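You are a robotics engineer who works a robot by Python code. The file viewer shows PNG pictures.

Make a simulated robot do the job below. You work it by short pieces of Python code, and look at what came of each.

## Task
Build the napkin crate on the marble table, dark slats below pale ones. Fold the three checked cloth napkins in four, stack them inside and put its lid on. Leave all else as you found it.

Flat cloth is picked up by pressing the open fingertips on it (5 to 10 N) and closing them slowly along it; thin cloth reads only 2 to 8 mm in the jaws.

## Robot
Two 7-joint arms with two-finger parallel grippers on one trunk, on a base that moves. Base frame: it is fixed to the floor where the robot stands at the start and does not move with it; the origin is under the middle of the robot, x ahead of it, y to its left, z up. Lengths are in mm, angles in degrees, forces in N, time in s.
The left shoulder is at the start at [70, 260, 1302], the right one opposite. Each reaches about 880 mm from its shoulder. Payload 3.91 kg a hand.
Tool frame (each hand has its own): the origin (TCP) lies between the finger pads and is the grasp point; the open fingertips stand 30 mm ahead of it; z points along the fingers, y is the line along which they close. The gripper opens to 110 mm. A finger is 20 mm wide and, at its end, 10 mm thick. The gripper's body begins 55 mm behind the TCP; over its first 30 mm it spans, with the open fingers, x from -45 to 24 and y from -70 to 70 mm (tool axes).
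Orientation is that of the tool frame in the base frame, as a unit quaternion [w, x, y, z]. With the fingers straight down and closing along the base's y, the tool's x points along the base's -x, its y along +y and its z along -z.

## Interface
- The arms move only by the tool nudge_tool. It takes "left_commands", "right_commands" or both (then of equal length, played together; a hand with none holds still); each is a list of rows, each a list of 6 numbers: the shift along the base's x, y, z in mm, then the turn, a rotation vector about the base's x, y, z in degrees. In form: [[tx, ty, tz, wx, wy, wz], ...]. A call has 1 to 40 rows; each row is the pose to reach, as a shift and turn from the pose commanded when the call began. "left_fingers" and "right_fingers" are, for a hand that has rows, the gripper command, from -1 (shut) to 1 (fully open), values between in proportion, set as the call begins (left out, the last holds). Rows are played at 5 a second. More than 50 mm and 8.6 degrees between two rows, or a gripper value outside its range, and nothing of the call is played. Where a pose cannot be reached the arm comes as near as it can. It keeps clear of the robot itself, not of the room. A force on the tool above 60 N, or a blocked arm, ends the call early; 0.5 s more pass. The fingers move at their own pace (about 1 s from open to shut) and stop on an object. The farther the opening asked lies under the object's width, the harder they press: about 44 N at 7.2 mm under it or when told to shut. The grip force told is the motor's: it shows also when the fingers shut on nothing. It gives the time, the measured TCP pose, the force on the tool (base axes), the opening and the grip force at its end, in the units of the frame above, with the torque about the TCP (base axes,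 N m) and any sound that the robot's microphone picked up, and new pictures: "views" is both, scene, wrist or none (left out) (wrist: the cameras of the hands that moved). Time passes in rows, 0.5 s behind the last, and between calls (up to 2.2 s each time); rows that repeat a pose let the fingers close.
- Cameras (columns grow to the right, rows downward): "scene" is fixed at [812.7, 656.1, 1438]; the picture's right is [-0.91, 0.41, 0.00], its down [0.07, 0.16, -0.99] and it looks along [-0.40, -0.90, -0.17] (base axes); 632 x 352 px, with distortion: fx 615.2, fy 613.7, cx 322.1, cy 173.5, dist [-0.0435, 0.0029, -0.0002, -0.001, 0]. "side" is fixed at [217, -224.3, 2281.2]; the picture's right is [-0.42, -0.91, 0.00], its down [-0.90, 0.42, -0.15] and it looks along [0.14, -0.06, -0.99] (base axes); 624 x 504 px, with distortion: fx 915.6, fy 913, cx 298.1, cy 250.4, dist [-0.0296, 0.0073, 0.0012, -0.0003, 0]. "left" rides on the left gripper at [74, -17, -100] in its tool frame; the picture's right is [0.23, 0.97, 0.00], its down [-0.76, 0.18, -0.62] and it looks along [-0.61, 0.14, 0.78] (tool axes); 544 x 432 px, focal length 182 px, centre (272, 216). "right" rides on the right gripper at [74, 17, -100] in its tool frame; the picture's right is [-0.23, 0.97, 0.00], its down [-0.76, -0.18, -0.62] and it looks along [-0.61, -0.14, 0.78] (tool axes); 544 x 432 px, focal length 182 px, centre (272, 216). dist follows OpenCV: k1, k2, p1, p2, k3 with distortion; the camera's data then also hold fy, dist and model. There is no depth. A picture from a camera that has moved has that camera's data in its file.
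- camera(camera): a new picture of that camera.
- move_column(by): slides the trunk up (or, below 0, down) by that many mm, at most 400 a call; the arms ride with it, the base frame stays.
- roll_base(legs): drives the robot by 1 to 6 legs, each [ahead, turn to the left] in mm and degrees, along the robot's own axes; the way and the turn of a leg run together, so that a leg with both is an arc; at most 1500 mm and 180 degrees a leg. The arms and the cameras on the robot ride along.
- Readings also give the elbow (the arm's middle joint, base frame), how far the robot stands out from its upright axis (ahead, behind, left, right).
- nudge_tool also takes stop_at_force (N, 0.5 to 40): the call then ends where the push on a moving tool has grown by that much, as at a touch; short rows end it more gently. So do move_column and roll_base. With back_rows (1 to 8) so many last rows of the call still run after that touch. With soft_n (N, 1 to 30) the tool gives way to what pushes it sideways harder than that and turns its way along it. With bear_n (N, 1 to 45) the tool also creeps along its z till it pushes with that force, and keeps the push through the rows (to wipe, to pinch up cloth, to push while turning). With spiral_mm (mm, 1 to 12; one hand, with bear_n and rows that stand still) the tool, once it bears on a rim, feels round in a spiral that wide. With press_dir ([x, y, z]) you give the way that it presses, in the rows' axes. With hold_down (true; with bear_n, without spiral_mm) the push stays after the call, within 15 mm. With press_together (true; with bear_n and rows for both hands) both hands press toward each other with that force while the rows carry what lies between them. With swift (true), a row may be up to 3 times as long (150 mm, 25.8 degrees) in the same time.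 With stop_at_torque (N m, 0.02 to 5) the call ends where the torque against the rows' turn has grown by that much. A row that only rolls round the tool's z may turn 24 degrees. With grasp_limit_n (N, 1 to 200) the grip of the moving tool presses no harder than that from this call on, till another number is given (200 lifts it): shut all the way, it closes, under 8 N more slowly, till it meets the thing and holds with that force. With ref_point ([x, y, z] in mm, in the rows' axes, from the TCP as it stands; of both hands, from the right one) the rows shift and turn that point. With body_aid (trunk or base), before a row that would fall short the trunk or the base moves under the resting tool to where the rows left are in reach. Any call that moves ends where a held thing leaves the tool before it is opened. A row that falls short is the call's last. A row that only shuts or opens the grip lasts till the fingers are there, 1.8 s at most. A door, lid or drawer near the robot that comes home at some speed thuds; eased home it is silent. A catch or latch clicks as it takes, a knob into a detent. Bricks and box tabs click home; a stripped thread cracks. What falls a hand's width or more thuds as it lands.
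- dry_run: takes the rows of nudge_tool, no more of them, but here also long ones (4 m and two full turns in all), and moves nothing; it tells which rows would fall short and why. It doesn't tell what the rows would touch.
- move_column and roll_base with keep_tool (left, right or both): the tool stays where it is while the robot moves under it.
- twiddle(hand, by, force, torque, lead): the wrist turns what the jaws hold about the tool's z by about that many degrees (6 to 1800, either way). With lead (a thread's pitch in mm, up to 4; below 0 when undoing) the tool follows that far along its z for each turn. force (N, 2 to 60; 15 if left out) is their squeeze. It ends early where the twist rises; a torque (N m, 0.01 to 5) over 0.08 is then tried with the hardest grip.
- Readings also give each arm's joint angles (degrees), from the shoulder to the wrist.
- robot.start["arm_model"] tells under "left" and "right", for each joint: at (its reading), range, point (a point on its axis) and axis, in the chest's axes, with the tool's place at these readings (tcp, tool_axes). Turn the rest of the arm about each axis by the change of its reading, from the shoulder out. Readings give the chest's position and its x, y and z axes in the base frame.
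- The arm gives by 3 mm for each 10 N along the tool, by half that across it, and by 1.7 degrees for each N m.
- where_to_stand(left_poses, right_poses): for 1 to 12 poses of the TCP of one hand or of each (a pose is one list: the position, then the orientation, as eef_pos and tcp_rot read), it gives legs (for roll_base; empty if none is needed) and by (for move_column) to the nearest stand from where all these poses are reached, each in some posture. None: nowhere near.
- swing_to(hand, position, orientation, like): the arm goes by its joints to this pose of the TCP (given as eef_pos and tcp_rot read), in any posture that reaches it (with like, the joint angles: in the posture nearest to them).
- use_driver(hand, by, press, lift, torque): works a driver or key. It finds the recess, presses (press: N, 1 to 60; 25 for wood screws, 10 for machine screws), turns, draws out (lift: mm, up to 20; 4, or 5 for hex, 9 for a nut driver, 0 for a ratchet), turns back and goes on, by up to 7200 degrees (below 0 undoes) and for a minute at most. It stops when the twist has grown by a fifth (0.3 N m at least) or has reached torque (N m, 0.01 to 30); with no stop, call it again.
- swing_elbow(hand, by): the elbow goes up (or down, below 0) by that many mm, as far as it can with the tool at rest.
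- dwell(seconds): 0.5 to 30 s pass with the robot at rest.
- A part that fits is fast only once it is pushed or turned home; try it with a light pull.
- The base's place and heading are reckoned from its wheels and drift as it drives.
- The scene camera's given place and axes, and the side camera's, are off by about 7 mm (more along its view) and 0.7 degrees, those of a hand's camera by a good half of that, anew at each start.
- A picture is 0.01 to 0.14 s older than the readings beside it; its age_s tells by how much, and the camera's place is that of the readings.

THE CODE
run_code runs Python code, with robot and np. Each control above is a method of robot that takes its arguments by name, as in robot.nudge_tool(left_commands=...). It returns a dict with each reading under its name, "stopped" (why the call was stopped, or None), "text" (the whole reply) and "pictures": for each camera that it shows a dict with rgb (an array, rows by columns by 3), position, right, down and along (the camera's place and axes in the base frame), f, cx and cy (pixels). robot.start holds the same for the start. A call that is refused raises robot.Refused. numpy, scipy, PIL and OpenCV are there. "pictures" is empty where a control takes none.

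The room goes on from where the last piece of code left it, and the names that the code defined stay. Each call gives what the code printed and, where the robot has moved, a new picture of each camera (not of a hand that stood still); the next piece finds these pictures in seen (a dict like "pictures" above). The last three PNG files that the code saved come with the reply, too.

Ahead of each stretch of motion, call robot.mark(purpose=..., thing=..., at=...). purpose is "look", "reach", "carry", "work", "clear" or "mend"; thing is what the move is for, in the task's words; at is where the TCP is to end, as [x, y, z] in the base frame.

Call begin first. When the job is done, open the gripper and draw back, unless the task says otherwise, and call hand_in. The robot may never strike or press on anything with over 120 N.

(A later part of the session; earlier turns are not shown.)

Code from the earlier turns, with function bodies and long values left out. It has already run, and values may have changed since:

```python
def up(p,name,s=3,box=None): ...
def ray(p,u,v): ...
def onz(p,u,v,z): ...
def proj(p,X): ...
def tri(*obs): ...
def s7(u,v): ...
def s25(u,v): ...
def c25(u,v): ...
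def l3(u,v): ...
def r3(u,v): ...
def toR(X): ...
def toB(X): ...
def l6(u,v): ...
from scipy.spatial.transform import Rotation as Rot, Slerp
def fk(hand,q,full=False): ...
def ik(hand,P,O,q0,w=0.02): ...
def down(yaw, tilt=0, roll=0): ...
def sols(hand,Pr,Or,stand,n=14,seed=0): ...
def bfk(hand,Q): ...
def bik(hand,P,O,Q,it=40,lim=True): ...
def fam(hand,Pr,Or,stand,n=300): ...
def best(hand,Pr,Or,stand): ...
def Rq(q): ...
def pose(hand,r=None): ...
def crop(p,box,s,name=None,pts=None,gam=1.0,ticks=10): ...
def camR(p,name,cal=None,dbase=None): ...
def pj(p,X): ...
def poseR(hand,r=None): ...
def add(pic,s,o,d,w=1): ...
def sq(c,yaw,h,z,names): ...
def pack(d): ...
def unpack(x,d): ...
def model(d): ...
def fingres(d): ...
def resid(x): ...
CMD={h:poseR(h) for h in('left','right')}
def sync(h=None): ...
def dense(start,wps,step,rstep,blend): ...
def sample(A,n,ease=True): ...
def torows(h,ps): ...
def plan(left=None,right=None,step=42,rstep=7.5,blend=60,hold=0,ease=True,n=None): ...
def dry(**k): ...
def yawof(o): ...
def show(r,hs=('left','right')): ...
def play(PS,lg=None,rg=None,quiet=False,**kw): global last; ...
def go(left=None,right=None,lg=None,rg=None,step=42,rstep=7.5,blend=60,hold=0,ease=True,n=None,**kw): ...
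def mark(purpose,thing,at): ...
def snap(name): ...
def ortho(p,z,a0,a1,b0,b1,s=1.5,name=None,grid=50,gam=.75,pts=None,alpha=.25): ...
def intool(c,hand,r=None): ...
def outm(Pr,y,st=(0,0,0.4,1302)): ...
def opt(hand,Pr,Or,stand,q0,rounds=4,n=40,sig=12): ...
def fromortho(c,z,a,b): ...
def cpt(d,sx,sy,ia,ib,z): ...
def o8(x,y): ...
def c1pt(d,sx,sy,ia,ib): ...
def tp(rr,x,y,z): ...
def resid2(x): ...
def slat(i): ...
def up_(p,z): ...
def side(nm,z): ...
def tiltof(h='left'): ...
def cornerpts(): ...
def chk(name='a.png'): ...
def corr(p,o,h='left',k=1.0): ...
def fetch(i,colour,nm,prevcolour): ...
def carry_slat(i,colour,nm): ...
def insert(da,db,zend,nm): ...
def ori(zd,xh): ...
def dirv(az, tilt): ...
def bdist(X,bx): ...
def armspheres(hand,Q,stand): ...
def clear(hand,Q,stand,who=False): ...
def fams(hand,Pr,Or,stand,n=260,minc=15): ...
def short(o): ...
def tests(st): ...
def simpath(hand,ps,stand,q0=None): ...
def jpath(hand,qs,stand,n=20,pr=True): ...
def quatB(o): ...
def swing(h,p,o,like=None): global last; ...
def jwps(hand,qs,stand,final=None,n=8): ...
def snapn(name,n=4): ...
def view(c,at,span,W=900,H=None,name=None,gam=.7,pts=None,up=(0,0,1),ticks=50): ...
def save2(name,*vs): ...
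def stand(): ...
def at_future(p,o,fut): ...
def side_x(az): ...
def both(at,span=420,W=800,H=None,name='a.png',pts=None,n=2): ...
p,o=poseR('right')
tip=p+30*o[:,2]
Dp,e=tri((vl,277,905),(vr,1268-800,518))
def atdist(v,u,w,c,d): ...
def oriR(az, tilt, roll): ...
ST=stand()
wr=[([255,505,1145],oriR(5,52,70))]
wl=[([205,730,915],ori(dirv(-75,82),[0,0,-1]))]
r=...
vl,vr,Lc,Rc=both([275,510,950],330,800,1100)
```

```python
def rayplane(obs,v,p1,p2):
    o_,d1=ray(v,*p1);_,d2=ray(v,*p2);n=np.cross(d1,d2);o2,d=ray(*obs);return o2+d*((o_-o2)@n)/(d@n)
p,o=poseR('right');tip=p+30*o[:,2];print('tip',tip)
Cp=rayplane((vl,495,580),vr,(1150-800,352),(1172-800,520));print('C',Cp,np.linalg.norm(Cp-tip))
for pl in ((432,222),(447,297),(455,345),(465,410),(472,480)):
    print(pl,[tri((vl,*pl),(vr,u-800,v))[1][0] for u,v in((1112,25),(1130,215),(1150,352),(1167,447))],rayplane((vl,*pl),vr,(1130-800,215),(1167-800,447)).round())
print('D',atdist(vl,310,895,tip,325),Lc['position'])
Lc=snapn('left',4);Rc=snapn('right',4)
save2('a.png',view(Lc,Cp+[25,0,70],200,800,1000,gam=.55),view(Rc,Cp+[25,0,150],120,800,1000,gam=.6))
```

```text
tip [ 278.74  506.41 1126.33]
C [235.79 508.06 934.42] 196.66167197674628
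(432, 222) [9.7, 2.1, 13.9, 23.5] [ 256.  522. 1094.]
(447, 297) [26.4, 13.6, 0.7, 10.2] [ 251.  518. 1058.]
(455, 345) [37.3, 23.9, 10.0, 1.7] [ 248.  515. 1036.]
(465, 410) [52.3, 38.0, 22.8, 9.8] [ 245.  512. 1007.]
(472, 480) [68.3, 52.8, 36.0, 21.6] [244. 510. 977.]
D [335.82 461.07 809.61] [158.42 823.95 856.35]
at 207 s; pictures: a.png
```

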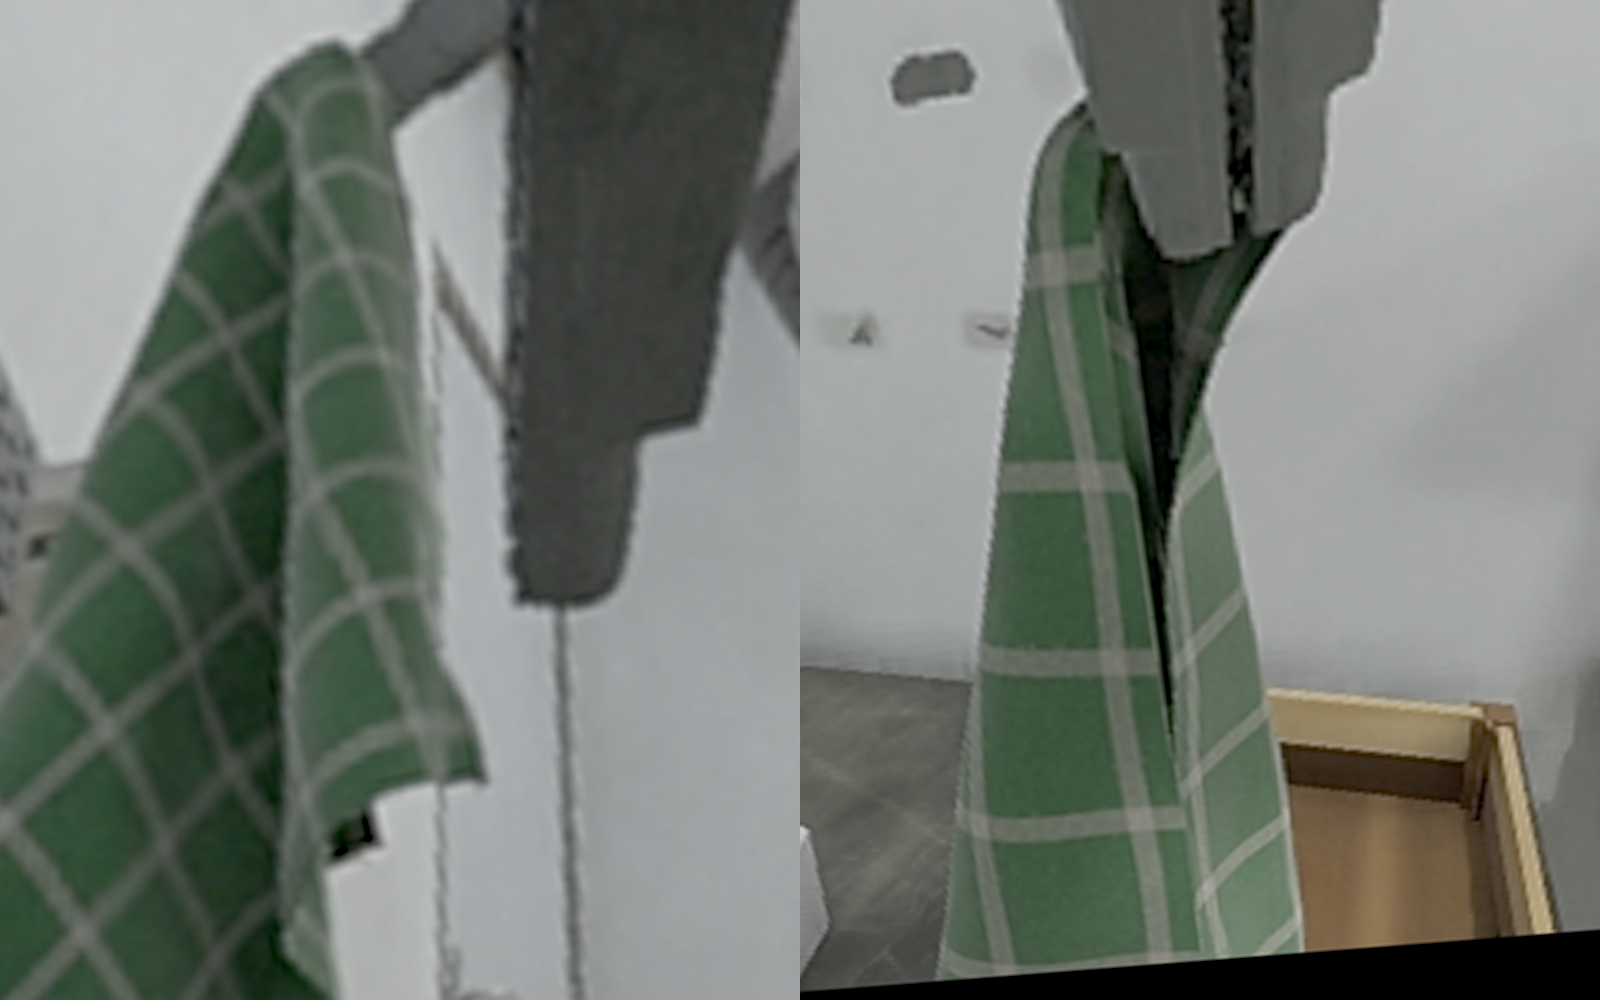

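```python
wl=[(np.array([236,512,938.])-115*dirv(-40,84),ori(dirv(-40,84),[0,0,-1]))]
r=dry(left=wl,step=30)
if 'every row' in r['text']:
    r=go(left=wl,step=30,lg=36)
    Lprev=Lc;Lc=snapn('left',3);Rc=snapn('right',3)
    vl2=view(Lc,Cp+[20,0,10],200,1000,1200,gam=.55,pts=[Cp]);save2('a.png',vl2)
```

```text
7 rows: every row is in reach
  > left joints allow a turn about the tool's z of: [200.0, -160.0]
left t=209.0 p=[148.6 585.3 950.7] yaw=-40.1 zax=[ 0.76 -0.64 -0.11] F=[-0.1  1.2 -0.6] M=[-0.08 -0.07 -0.13] gap=36.0 gf=0.0
    q=[  27   27 -102  106   55  -17   25] el=[ -31.  981. 1044.] err=[ 0.2 -0.2  0.7]
at 209 s; pictures: scene, left, side, a.png
```

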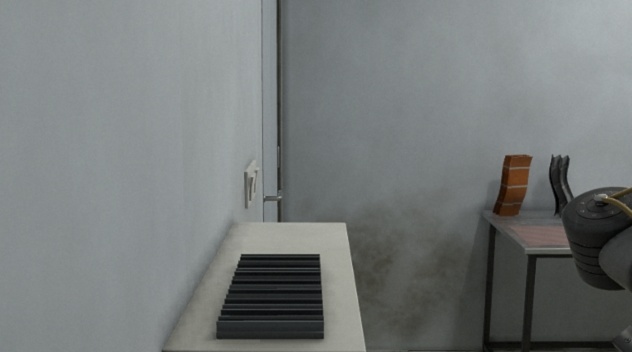

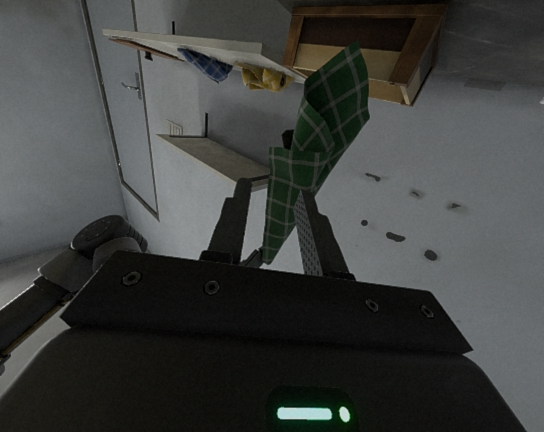

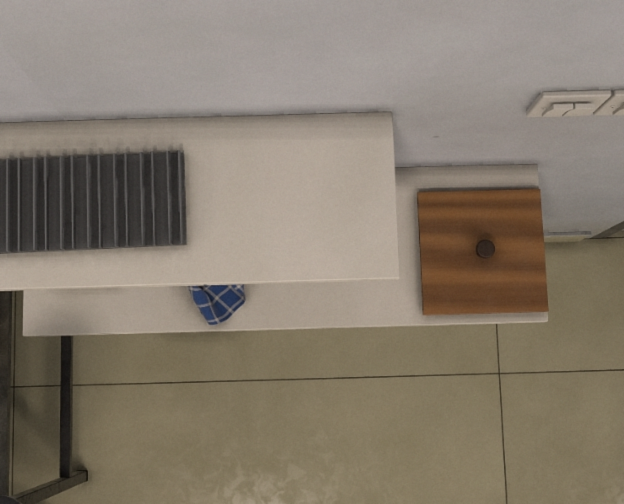

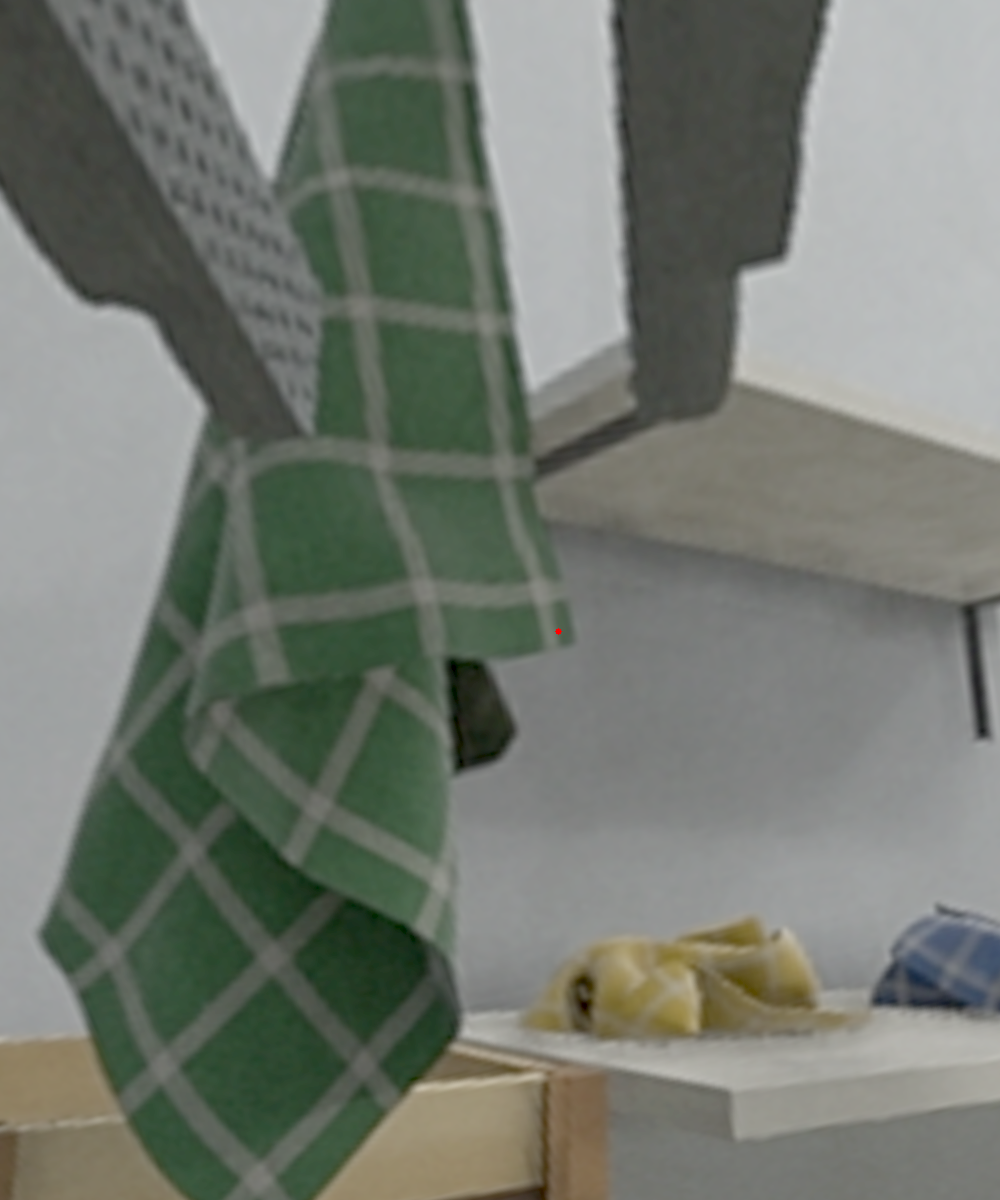

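```python
vp=view(Lprev,Cp+[25,0,70],200,800,1000)
pp=[tri((vp,*a),(vl2,*b)) for a,b in (((487,780),(575,643)),((465,730),(543,593)),((425,730),(424,591)),((365,597),(379,458)),((305,797),(257,614)),((320,492),(358,310)))]
for x in pp: print(x)
C=pp[0][0]
for az in (-20,0,20):
    print(az,fams('left',C-12*dirv(az,85),ori(dirv(az,85),[0,0,-1]),ST))
```

```text
(array([242.3, 499.6, 934.3]), [0.0, 0.0])
(array([246.1, 504.4, 944.8]), [0.5, 0.5])
(array([248. , 529.6, 940.4]), [1.3, 1.3])
(array([260.9, 533.2, 970.4]), [0.6, 0.6])
(array([264.7, 554.7, 928.9]), [8.4, 8.4])
(array([ 271.3,  533.2, 1002.2]), [4.6, 4.6])
-20 {'OUT': (24, array([ 19,   1, -81,  79,  57, -17,  18]), array([ -67,  820, 1002]), 21)}
0 {'OUT': (6, array([  60,  -16, -132,   74,  -27, -105,  157]), array([ 104,  707, 1166]), 86)}
20 {'OUT': (2, array([  52,  -20, -120,   57,  -21, -111,  146]), array([  63,  679, 1133]), 64)}
at 209 s; pictures: none, as the robot has not moved
```

```python
def oriL(az,tilt,roll=0):  # roll 0: camera to the left (outside); 90: camera down/back
    o=ori(dirv(az,tilt),-np.array(side_x(az)));return o@Rot.from_euler('z',-roll,degrees=True).as_matrix()
print(oriL(0,50,90)[:,0])
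for dz in (0,60):
  for az in (-20,-32):
    for t in (115,125):
        o=oriL(az,t);G=C+[7,10,14+dz];P=G-24*o[:,2];st=(ST[0],ST[1],ST[2],ST[3]+dz)
        f=fams('left',P,o,st,minc=-30);print(dz,az,t,f,[clear('left',v[1].astype(float),st,True) for v in f.values()])
print(tri((vl2,515,730),(vp,378,840)))
```

```text
[-0.64  0.   -0.77]
0 -20 115 {'OUT': (12, array([ 12, -11, -61,  48,  58,  38, -61]), array([-106,  746, 1003]), -21), 'DN': (12, array([ 10, -10, -57,  51,  52,  41, -66]), array([-114,  749, 1001]), -19)} [{'table': 40, 'self': -22}, {'table': 35, 'self': -18}]
0 -20 125 {'DN': (6, array([   8,  -17,  -24,   44,    1,   67, -104]), array([-116,  721, 1009]), -28)} [{'table': 4, 'self': -27}]
0 -32 115 {'OUT': (20, array([ 14,  -2, -65,  56,  48,  38, -60]), array([-91, 799, 997]), 6), 'DN': (20, array([ 12,  -2, -60,  58,  41,  40, -65]), array([-101,  800,  994]), 7)} [{'table': 38, 'self': 7}, {'table': 36, 'self': 8}]
0 -32 125 {'DN': (12, array([ 11, -10, -37,  46,  13,  64, -84]), array([-102,  757, 1002]), -17)} [{'table': 3, 'self': -16}]
60 -20 115 {'OUT': (12, array([ 12, -11, -61,  48,  58,  38, -61]), array([-106,  746, 1063]), -21), 'DN': (12, array([ 10, -10, -57,  51,  52,  41, -66]), array([-114,  749, 1061]), -19)} [{'self': -22}, {'self': -18}]
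60 -20 125 {'DN': (6, array([   8,  -17,  -24,   44,    1,   67, -104]), array([-116,  721, 1069]), -28)} [{'self': -27}]
60 -32 115 {'OUT': (20, array([ 14,  -2, -65,  56,  48,  38, -60]), array([ -91,  799, 1057]), 6), 'DN': (20, array([ 12,  -2, -60,  58,  41,  40, -65]), array([-101,  800, 1054]), 7)} [{'self': 7}, {'self': 8}]
60 -32 125 {'DN': (12, array([ 11, -10, -37,  46,  13,  64, -84]), array([-102,  757, 1062]), -17)} [{'self': -16}]
(array([270.5, 495. , 922. ]), [1.1, 1.1])
at 209 s; pictures: none, as the robot has not moved
```

```python
sh=np.array([10,75,25.]);C1=C+sh
Ol=oriL(-24,120);G=C1+[6.5,10,11]
Pg=G-22*Ol[:,2];print(Pg,fams('left',Pg,Ol,ST,minc=0))
wr=[(CMD['right'][0]+sh,CMD['right'][1])];wl=[(Pg-38*Ol[:,2],Ol)]
print(fams('right',*wr[0],ST))
PS=plan(left=wl,right=wr,step=30);o=simpath('left',PS['left'],ST);print(o[-1].round(),clear('left',o[:,:7],ST,True))
r=dry(left=wl,right=wr,step=30)
```

```text
[241.39 592.35 959.3 ] {'OUT': (25, array([ 13,   3, -63,  61,  57,  38, -57]), array([-95, 831, 993]), 26), 'DN': (25, array([ 11,   2, -59,  63,  51,  40, -61]), array([-105,  831,  990]), 26)}
{'DN': (8, array([  46,    4,  -58,  118,    0, -107,   34]), array([  73,  316, 1108]), 104), 'IN': (8, array([  47,    5,  -61,  118,    4, -107,   32]), array([  78,  311, 1114]), 109)}
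[ 19.   2. -89.  47.  84.  23. -37.   2.] {'table': 15, 'self': 23}
15 rows: every row is in reach
at 209 s; pictures: scene, side
```

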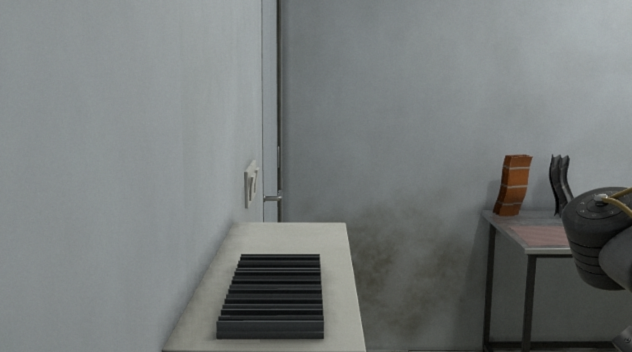

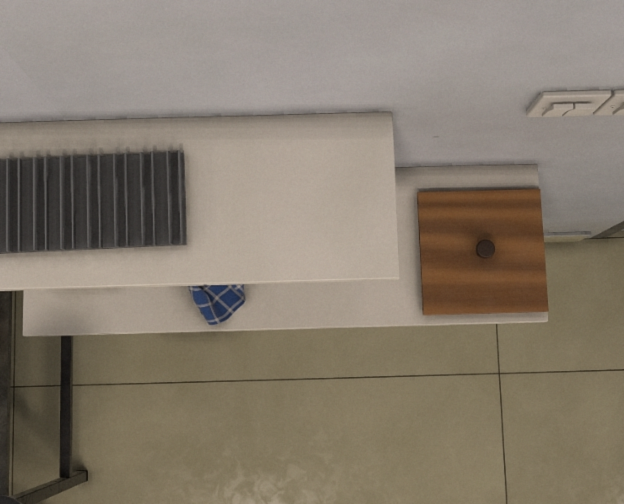

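```python
mark('reach','green napkin',Pg)
r=play(PS,lg=32)
```

```text
> left joints allow a turn about the tool's z of: [130.0, -280.0]
  > right joints allow a turn about the tool's z of: [160.0, -10.0]
left t=212.7 p=[210.9 605.2 940.2] yaw=65.9 zax=[ 0.79 -0.35  0.5 ] F=[-0.4  1.  -0.2] M=[ 0.04 -0.01 -0.11] gap=31.8 gf=0.0
    q=[ 13   3 -72  56  70  36 -48] el=[-100.  834.  991.] err=[-0.5 -0.6 -0.1]
right t=212.7 p=[ 264.6  579.6 1170.3] yaw=17.7 zax=[ 0.79  0.07 -0.61] F=[-0.8  0.1  1.3] M=[-0.03  0.06  0.01] gap=1.8 gf=24.5
    q=[  71    7  -97  116   61 -111   15] el=[ 146.  293. 1235.] err=[-0.4 -0.4  0.3]
at 213 s; pictures: scene, right, left, side
```

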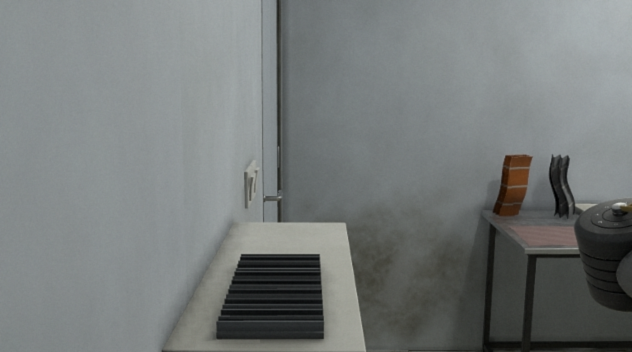

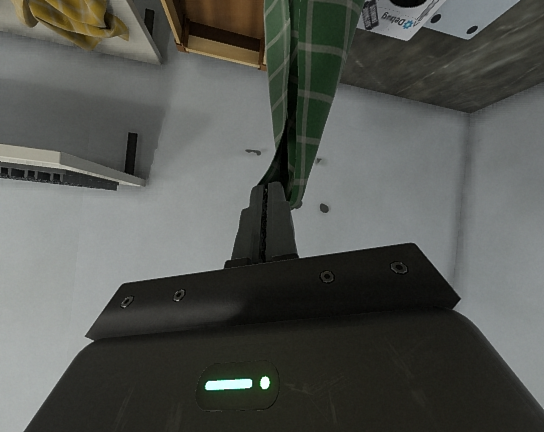

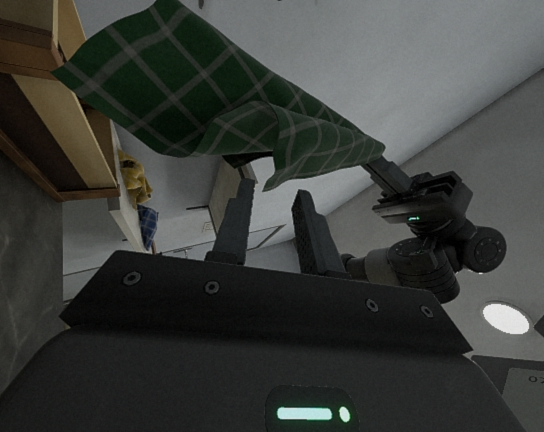

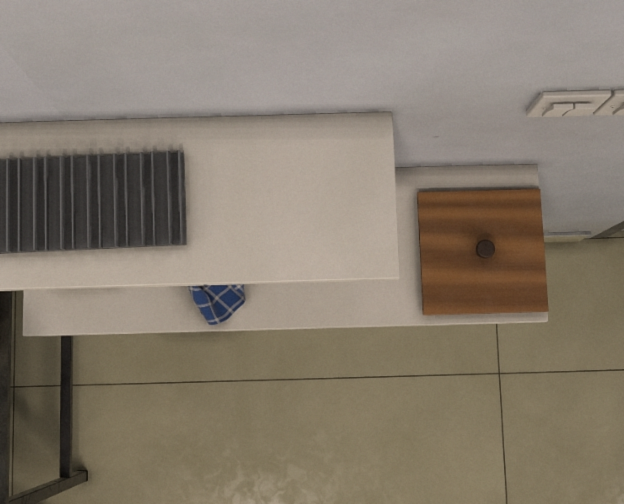

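```python
Lc=snapn('left',3);p,o=poseR('left')
vl3=view(Lc,C1+[0,0,10],160,1000,1000,gam=.55,pts=[C1,pp[1][0]+sh,pp[2][0]+sh,pp[3][0]+sh,np.array([270.5,495,922])+sh]);save2('a.png',vl3)
```

```text
at 213 s; pictures: a.png
```

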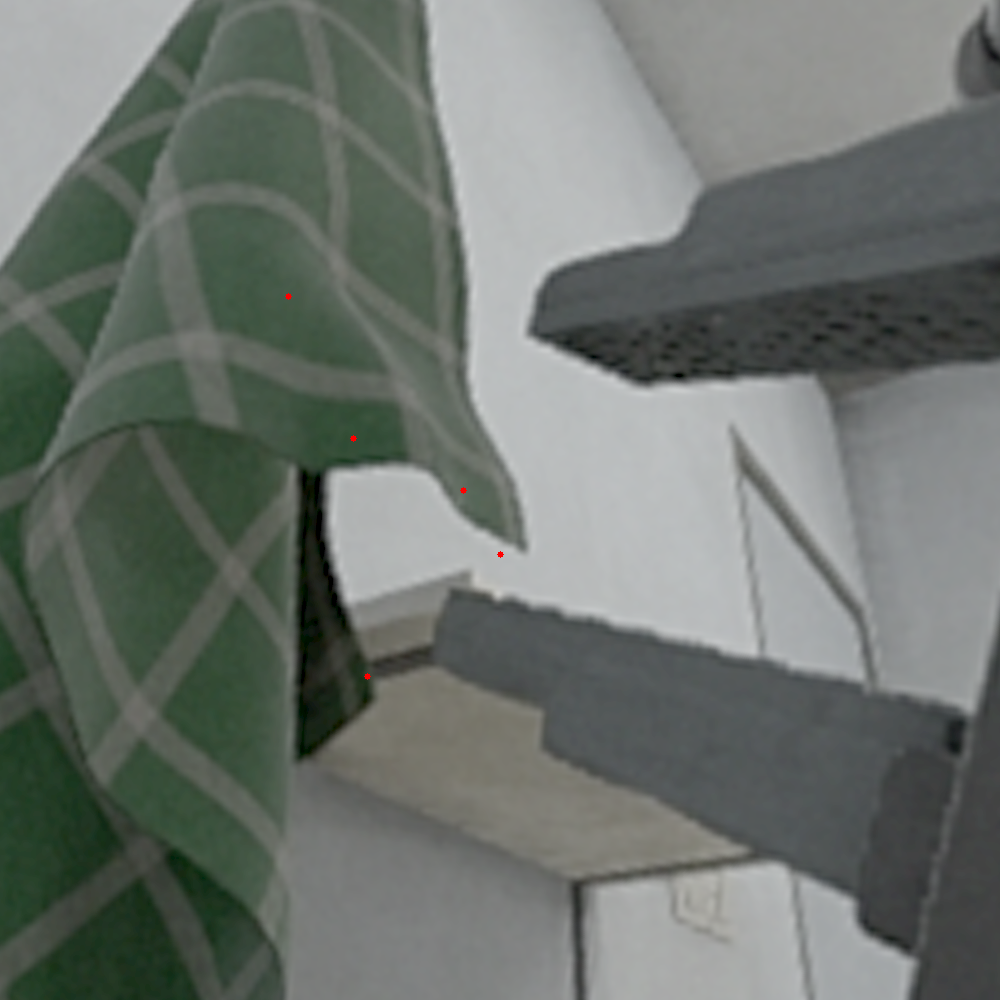

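```python
def shifted(v,s): q=dict(v);q['position']=v['position']+s;return q
va,vb=shifted(vp,sh),shifted(vl2,sh);p,o=poseR('left')
for nm,a,b,c in (('corner',(487,780),(575,643),(525,550)),('x1',(465,730),(543,593),(490,474)),('x2',(425,730),(424,591),(410,392)),('x1up',None,(505,465),(447,358))):
    X,e=tri(*([(va,*a)] if a else []),(vb,*b),(vl3,*c));print(nm,X,e,'tool',(o.T@(X-p)).round(1))
X,e=tri((vb,515,730),(vl3,372,697));print('B',X,e,(o.T@(X-p)).round(1),o[:,1])
```

```text
corner [250.6 574.7 959.2] [1.7, 0.9, 2.5] tool [-11.8  -8.   51.6]
x1 [253.5 580.6 969.8] [2.2, 1.2, 2.9] tool [-5.3  1.1 57.2]
x2 [252.4 607.3 965.5] [5.3, 0.6, 5.9] tool [18.7  3.4 44.8]
x1up [256.3 586.6 993.4] [1.5, 1.5] tool [ 1.3 21.5 69.1]
B [281.8 568.  945.3] [1.1, 1.1] [ -5.3 -35.6  71.7] [-0.46  0.2   0.87]
at 213 s; pictures: none, as the robot has not moved
```

```python
p,o=CMD['left']
r=go(left=[(p+o@[-3,2,18],o),(p+o@[-3,3.5,43],o)],step=14,blend=8,quiet=True)
La=snap('left')
p,o=CMD['left']
r=go(left=[(p+o@[0,7,0],o)],n=2,hold=2,lg=0,grasp_limit_n=200)
Lb=snapn('left',2);p,o=poseR('left')
save2('a.png',view(La,p+30*o[:,2],130,800,gam=.55),view(Lb,p+30*o[:,2],130,800,gam=.55))
```

```text
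> left joints allow a turn about the tool's z of: [130.0, -260.0]
left t=215.2 p=[238.9 589.4 970.9] yaw=65.6 zax=[ 0.79 -0.35  0.5 ] F=[-0.5  1.1 -0.5] M=[ 0.03 -0.03 -0.11] gap=1.8 gf=43.8
    q=[ 17   4 -74  62  66  30 -52] el=[-75. 839. 998.] err=[-0.4 -0.5  0. ]
at 215 s; pictures: scene, left, side, a.png
```

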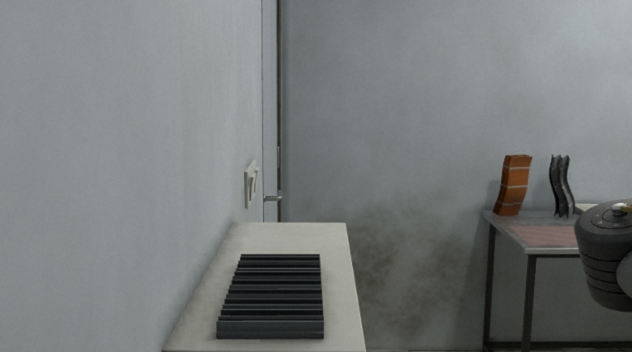

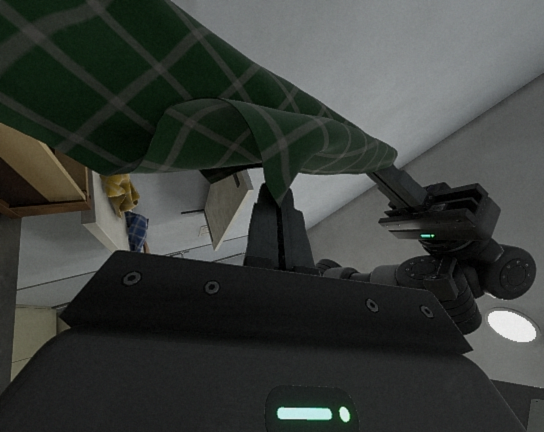

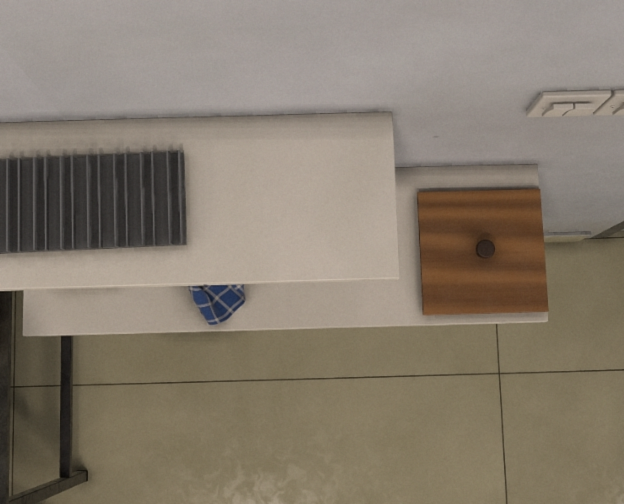

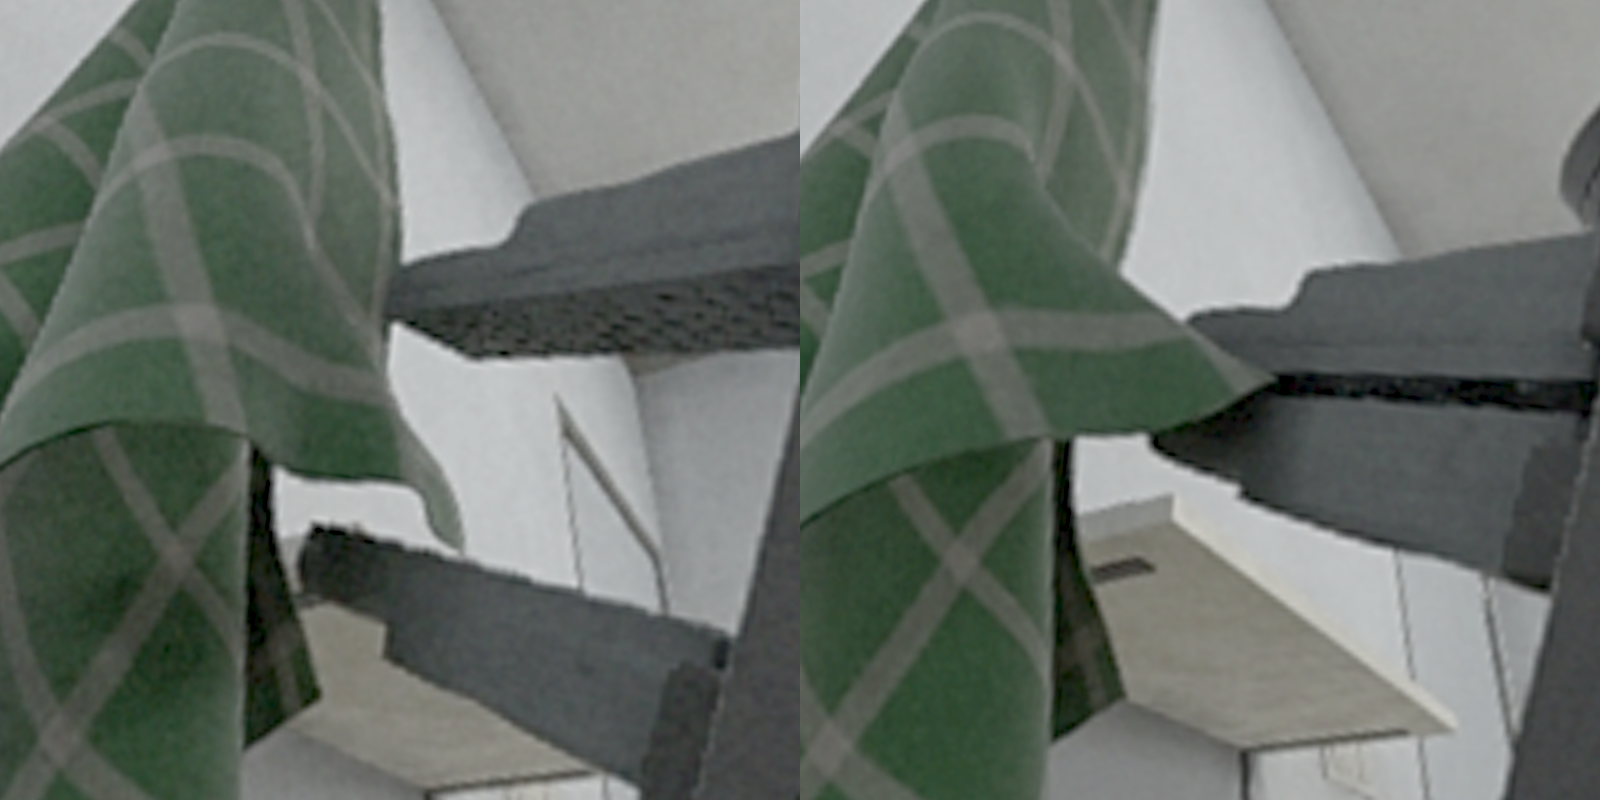

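```python
def oriF(h,fwd,inw):  # pad plane holds the b axis; fingers lean ahead by fwd, inward by inw; camera outside
    sg=1 if h=='left' else -1;d=dirv(0,fwd);bo=np.array([0,sg,0.]);c,s_=np.cos(np.radians(inw)),np.sin(np.radians(inw))
    return ori(c*d-s_*bo,c*bo+s_*d)
def tipof(h):
    p,o=CMD[h];return p+30*o[:,2]
def tcp(t,o): return (np.array(t,float)-30*o[:,2],o)
def slerp(o0,o1,t): return Rot.from_rotvec(Rot.from_matrix(o1@o0.T).as_rotvec()*t).as_matrix()@o0
def stretch_wps(mid1,len1,oL,oR,n=8):
    tl,tr=tipof('left'),tipof('right');m0=(tl+tr)/2;d0=tl-tr;l0=np.linalg.norm(d0);d0/=l0;d1=np.array([0,1.,0]);ax=np.cross(d0,d1);ang=np.arccos(d0@d1);ax/=np.linalg.norm(ax)
    wl,wr=[],[]
    for t in np.arange(1,n+1)/n:
        m=m0+(np.array(mid1)-m0)*t;d=Rot.from_rotvec(ax*ang*t).apply(d0)*(l0+(len1-l0)*t**2)/2
        wl.append(tcp(m+d,slerp(CMD['left'][1],oL,t)));wr.append(tcp(m-d,slerp(CMD['right'][1],oR,t)))
    return wl,wr
oL,oR=oriF('left',35,25),oriF('right',35,10)
for mid in ([150,560,1005],[190,560,1005]):
    wl,wr=stretch_wps(mid,186,oL,oR)
    print(mid,short(fams('left',*wl[-1],ST)),short(fams('right',*wr[-1],ST)))
    dry(left=wl,right=wr,step=28,rstep=6.5,blend=0)
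```

```text
[150, 560, 1005] OUT6(q7 73) DN6(q7 -100) DN6(q7 -61) IN6(q7 -54)
15 rows: left hand would fall short: row 14, 15 (row 14: the arm can't take that pose from this posture; short by 8.0 mm and 5.0 degrees; another posture of the arm reaches the last pose; with body_aid the robot looks for a place from which the rows are in reach)
right hand would fall short: row 4, 5, 6, 7, 8, 9, 10, 11, 12, 13, 14, 15 (row 4: the arm would meet the robot's body; short by 16.0 mm and 5.0 degrees; another posture of the arm reaches the last pose; with body_aid the robot looks for a place from which the rows are in reach)
[190, 560, 1005] OUT12(q7 68) DN12(q7 -112) DN12(q7 -70) IN12(q7 110)
15 rows: right hand would fall short: row 3, 4, 5, 6, 7, 8, 9, 10, 11, 12, 13, 14, 15 (row 3: the arm would meet the robot's body; short by 6.0 mm and 2.0 degrees; another posture of the arm reaches the last pose; with body_aid the robot looks for a place from which the rows are in reach)
at 216 s; pictures: scene, side
```

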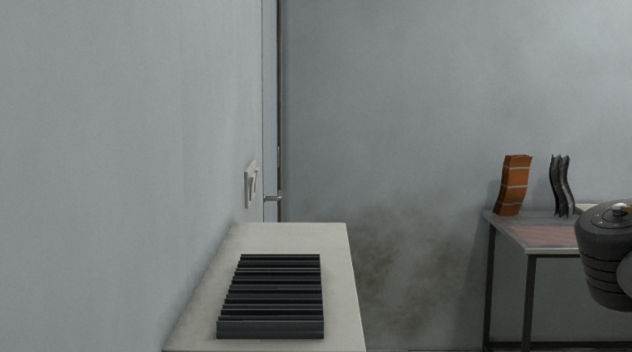

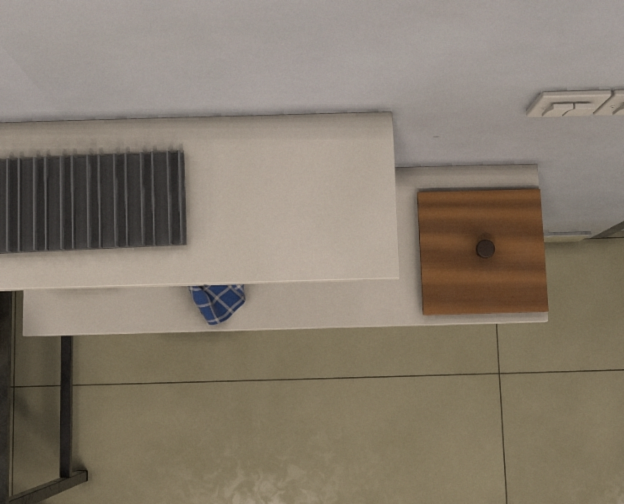

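```python
def stretch_wps(mid1,len1,oL,oR,n=8,viaR=None,viaL=None,pw=1.):
    tl,tr=tipof('left'),tipof('right');m0=(tl+tr)/2;d0=tl-tr;l0=np.linalg.norm(d0);d0/=l0;d1=np.array([0,1.,0]);ax=np.cross(d0,d1);ang=np.arccos(d0@d1);ax/=np.linalg.norm(ax)
    wl,wr=[],[]
    def so(o0,via,o1,t):
        if via is None: return slerp(o0,o1,t)
        return slerp(slerp(o0,via,t),slerp(via,o1,t),t)
    for t in np.arange(1,n+1)/n:
        m=m0+(np.array(mid1)-m0)*t;d=Rot.from_rotvec(ax*ang*t).apply(d0)*(l0+(len1-l0)*t**2)/2
        wl.append(tcp(m+d,so(CMD['left'][1],viaL,oL,t)));wr.append(tcp(m-d,so(CMD['right'][1],viaR,oR,t)))
    return wl,wr
for fw,via in ((45,None),(45,oriR(10,70,35)),(55,oriR(15,75,40))):
    oL,oR=oriF('left',fw,25),oriF('right',fw,12)
    wl,wr=stretch_wps([285,565,1005],186,oL,oR,viaR=via)
    print(fw,short(fams('left',*wl[-1],ST)),short(fams('right',*wr[-1],ST)))
    dry(left=wl,right=wr,step=28,rstep=6.5,blend=0)
```

```text
45 OUT26(q7 20) DN26(q7 10) DN20(q7 -26) IN27(q7 55)
14 rows: every row is in reach
45 OUT26(q7 20) DN26(q7 10) DN20(q7 -26) IN27(q7 55)
14 rows: every row is in reach
55 OUT25(q7 5) DN25(q7 -47) DN25(q7 -71) IN25(q7 -39)
13 rows: every row is in reach
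at 216 s; pictures: scene, side
```

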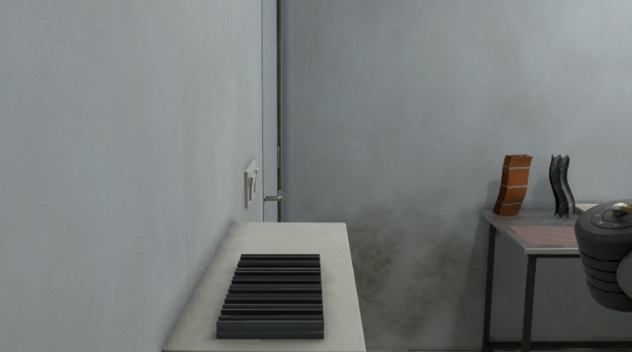

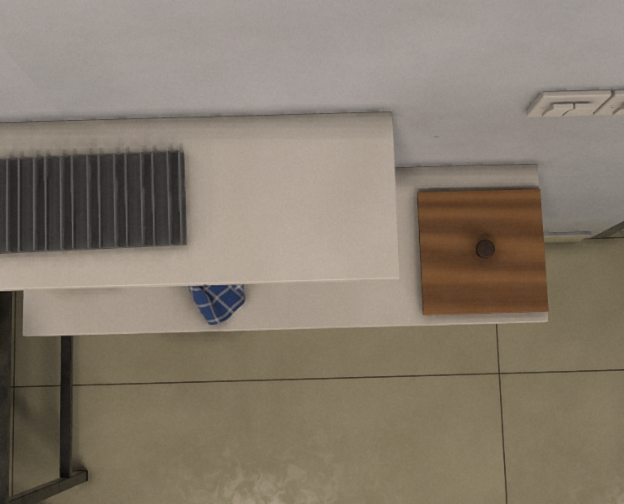

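```python
oL,oR=oriF('left',45,25),oriF('right',45,12)
wl,wr=stretch_wps([285,565,1005],184,oL,oR,viaR=oriR(10,65,35))
mark('work','green napkin',wl[-1][0])
r=go(left=wl,right=wr,step=26,rstep=6.5,blend=0)
```

```text
> left joints allow a turn about the tool's z of: [210.0, -180.0]
  > right joints allow a turn about the tool's z of: [50.0, -250.0]
left t=220.0 p=[ 266.   669.9 1024.7] yaw=-89.8 zax=[ 0.64 -0.42 -0.64] F=[-0.2  1.  -0.7] M=[-0.14 -0.14 -0.09] gap=1.8 gf=44.3
    q=[ 46  36 -66 118 -39 -55  22] el=[  58. 1035. 1146.] err=[0.3 0.2 0.5]
right t=220.0 p=[ 264.2  466.2 1025.4] yaw=89.8 zax=[ 0.69  0.21 -0.69] F=[-0.8 -0.4  0.9] M=[ 0.04 -0.01  0.  ] gap=1.8 gf=24.5
    q=[  10   -6  -24  117   33  -82 -107] el=[-115.  370.  995.] err=[-0.1 -0.6 -0.3]
at 220 s; pictures: scene, right, left, side
```

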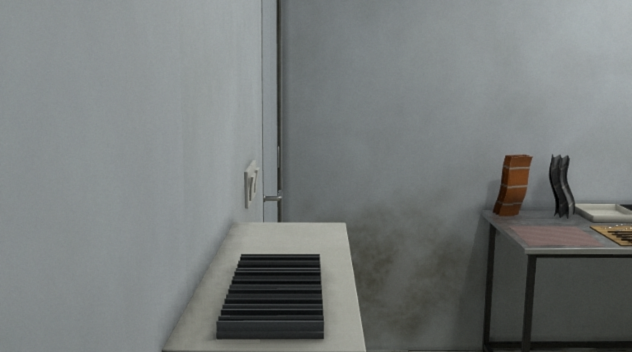

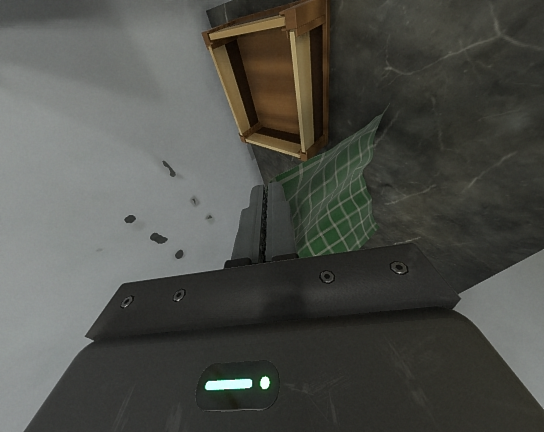

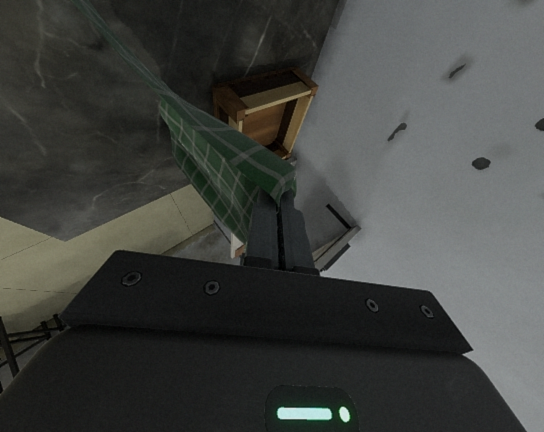

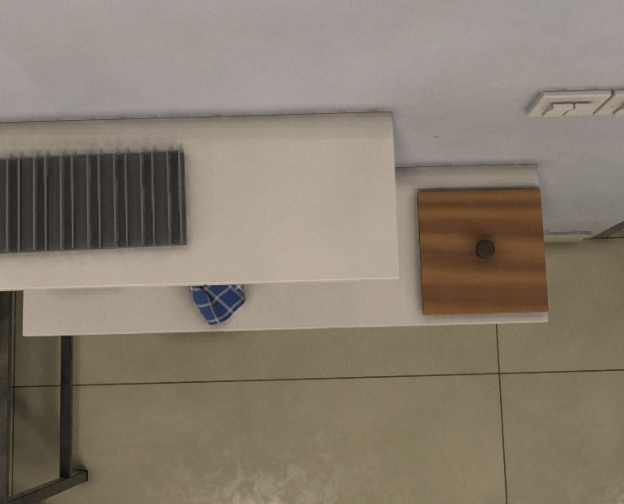

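```python
vl,vr,Lc,Rc=both([290,565,920],330,800,800)
```

```text
at 221 s; pictures: a.png
```

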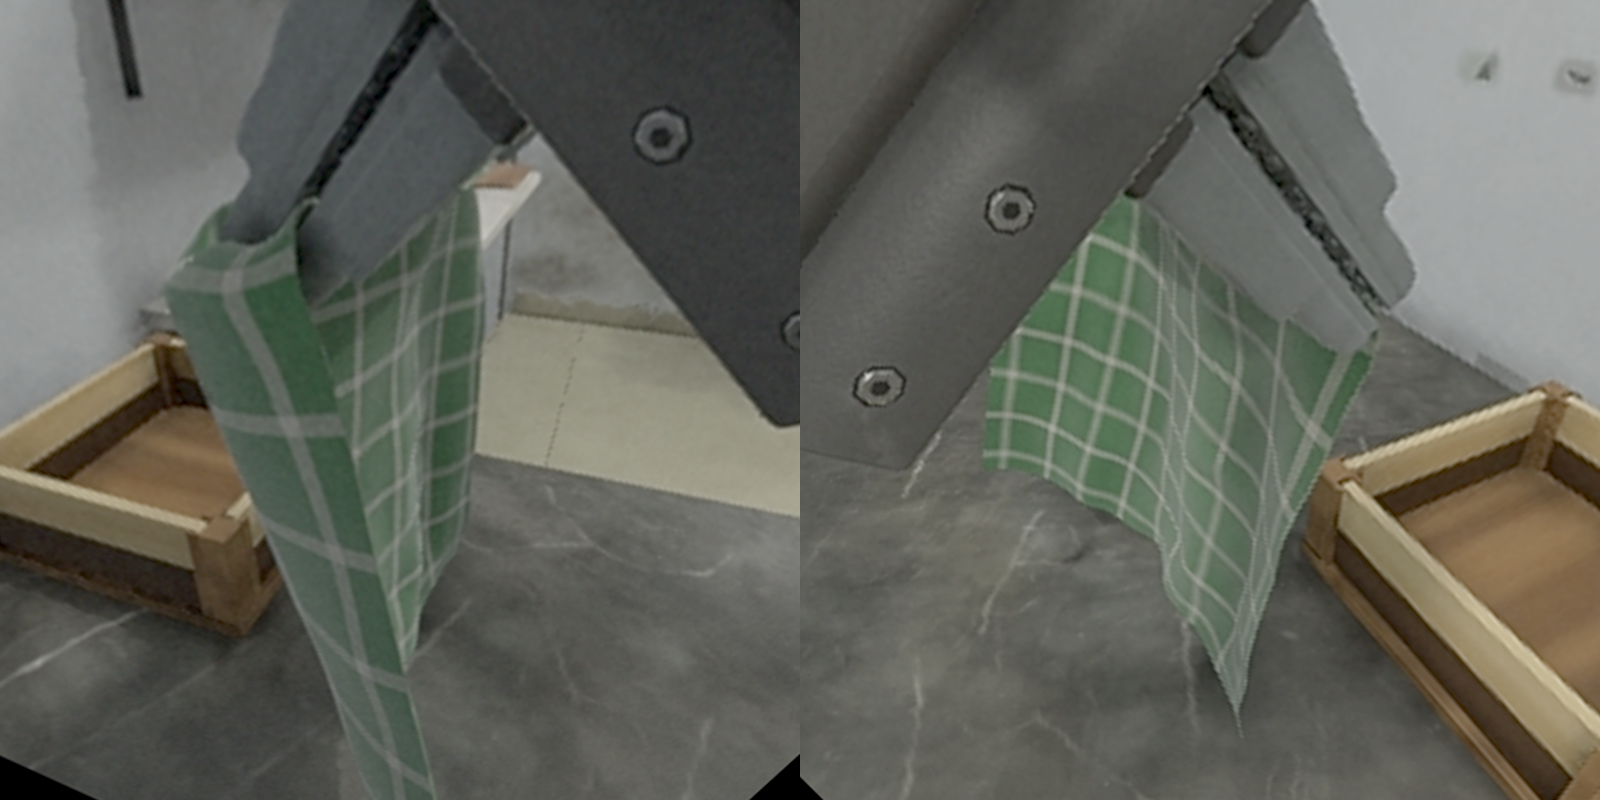

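```python
tl,tr=tipof('left'),tipof('right')
oL=oriF('left',42,38);oR=oriF('right',42,12)
r=go(left=[tcp(tl+[0,8,-6],oL)],right=[tcp(tr+[0,-8,-6],oR)],n=8,ease=False,stop_at_force=3.0)
print(np.linalg.norm(tipof('left')-tipof('right')))
vl,vr,Lc,Rc=both([290,565,920],330,800,800)
```

```text
> left joints allow a turn about the tool's z of: [190.0, -170.0]
  > right joints allow a turn about the tool's z of: [320.0, -90.0]
left t=223.2 p=[ 269.3  683.3 1017.3] yaw=-90.2 zax=[ 0.53 -0.62 -0.58] F=[-0.3  0.3 -0.5] M=[-0.09 -0.11 -0.03] gap=1.8 gf=44.5
    q=[ 44  42 -64 113 -30 -32  14] el=[  33. 1070. 1154.] err=[ 0.1 -0.2  0.7]
right t=223.2 p=[ 264.9  458.4 1020.8] yaw=89.8 zax=[ 0.65  0.21 -0.73] F=[-0.9  0.5  0.7] M=[-0.02 -0.04 -0.05] gap=1.8 gf=25.2
    q=[  11   -6  -22  117   32  -85 -108] el=[-110.  371.  997.] err=[-0.5 -0.3 -0. ]
200.0
at 224 s; pictures: scene, right, left, side, a.png
```

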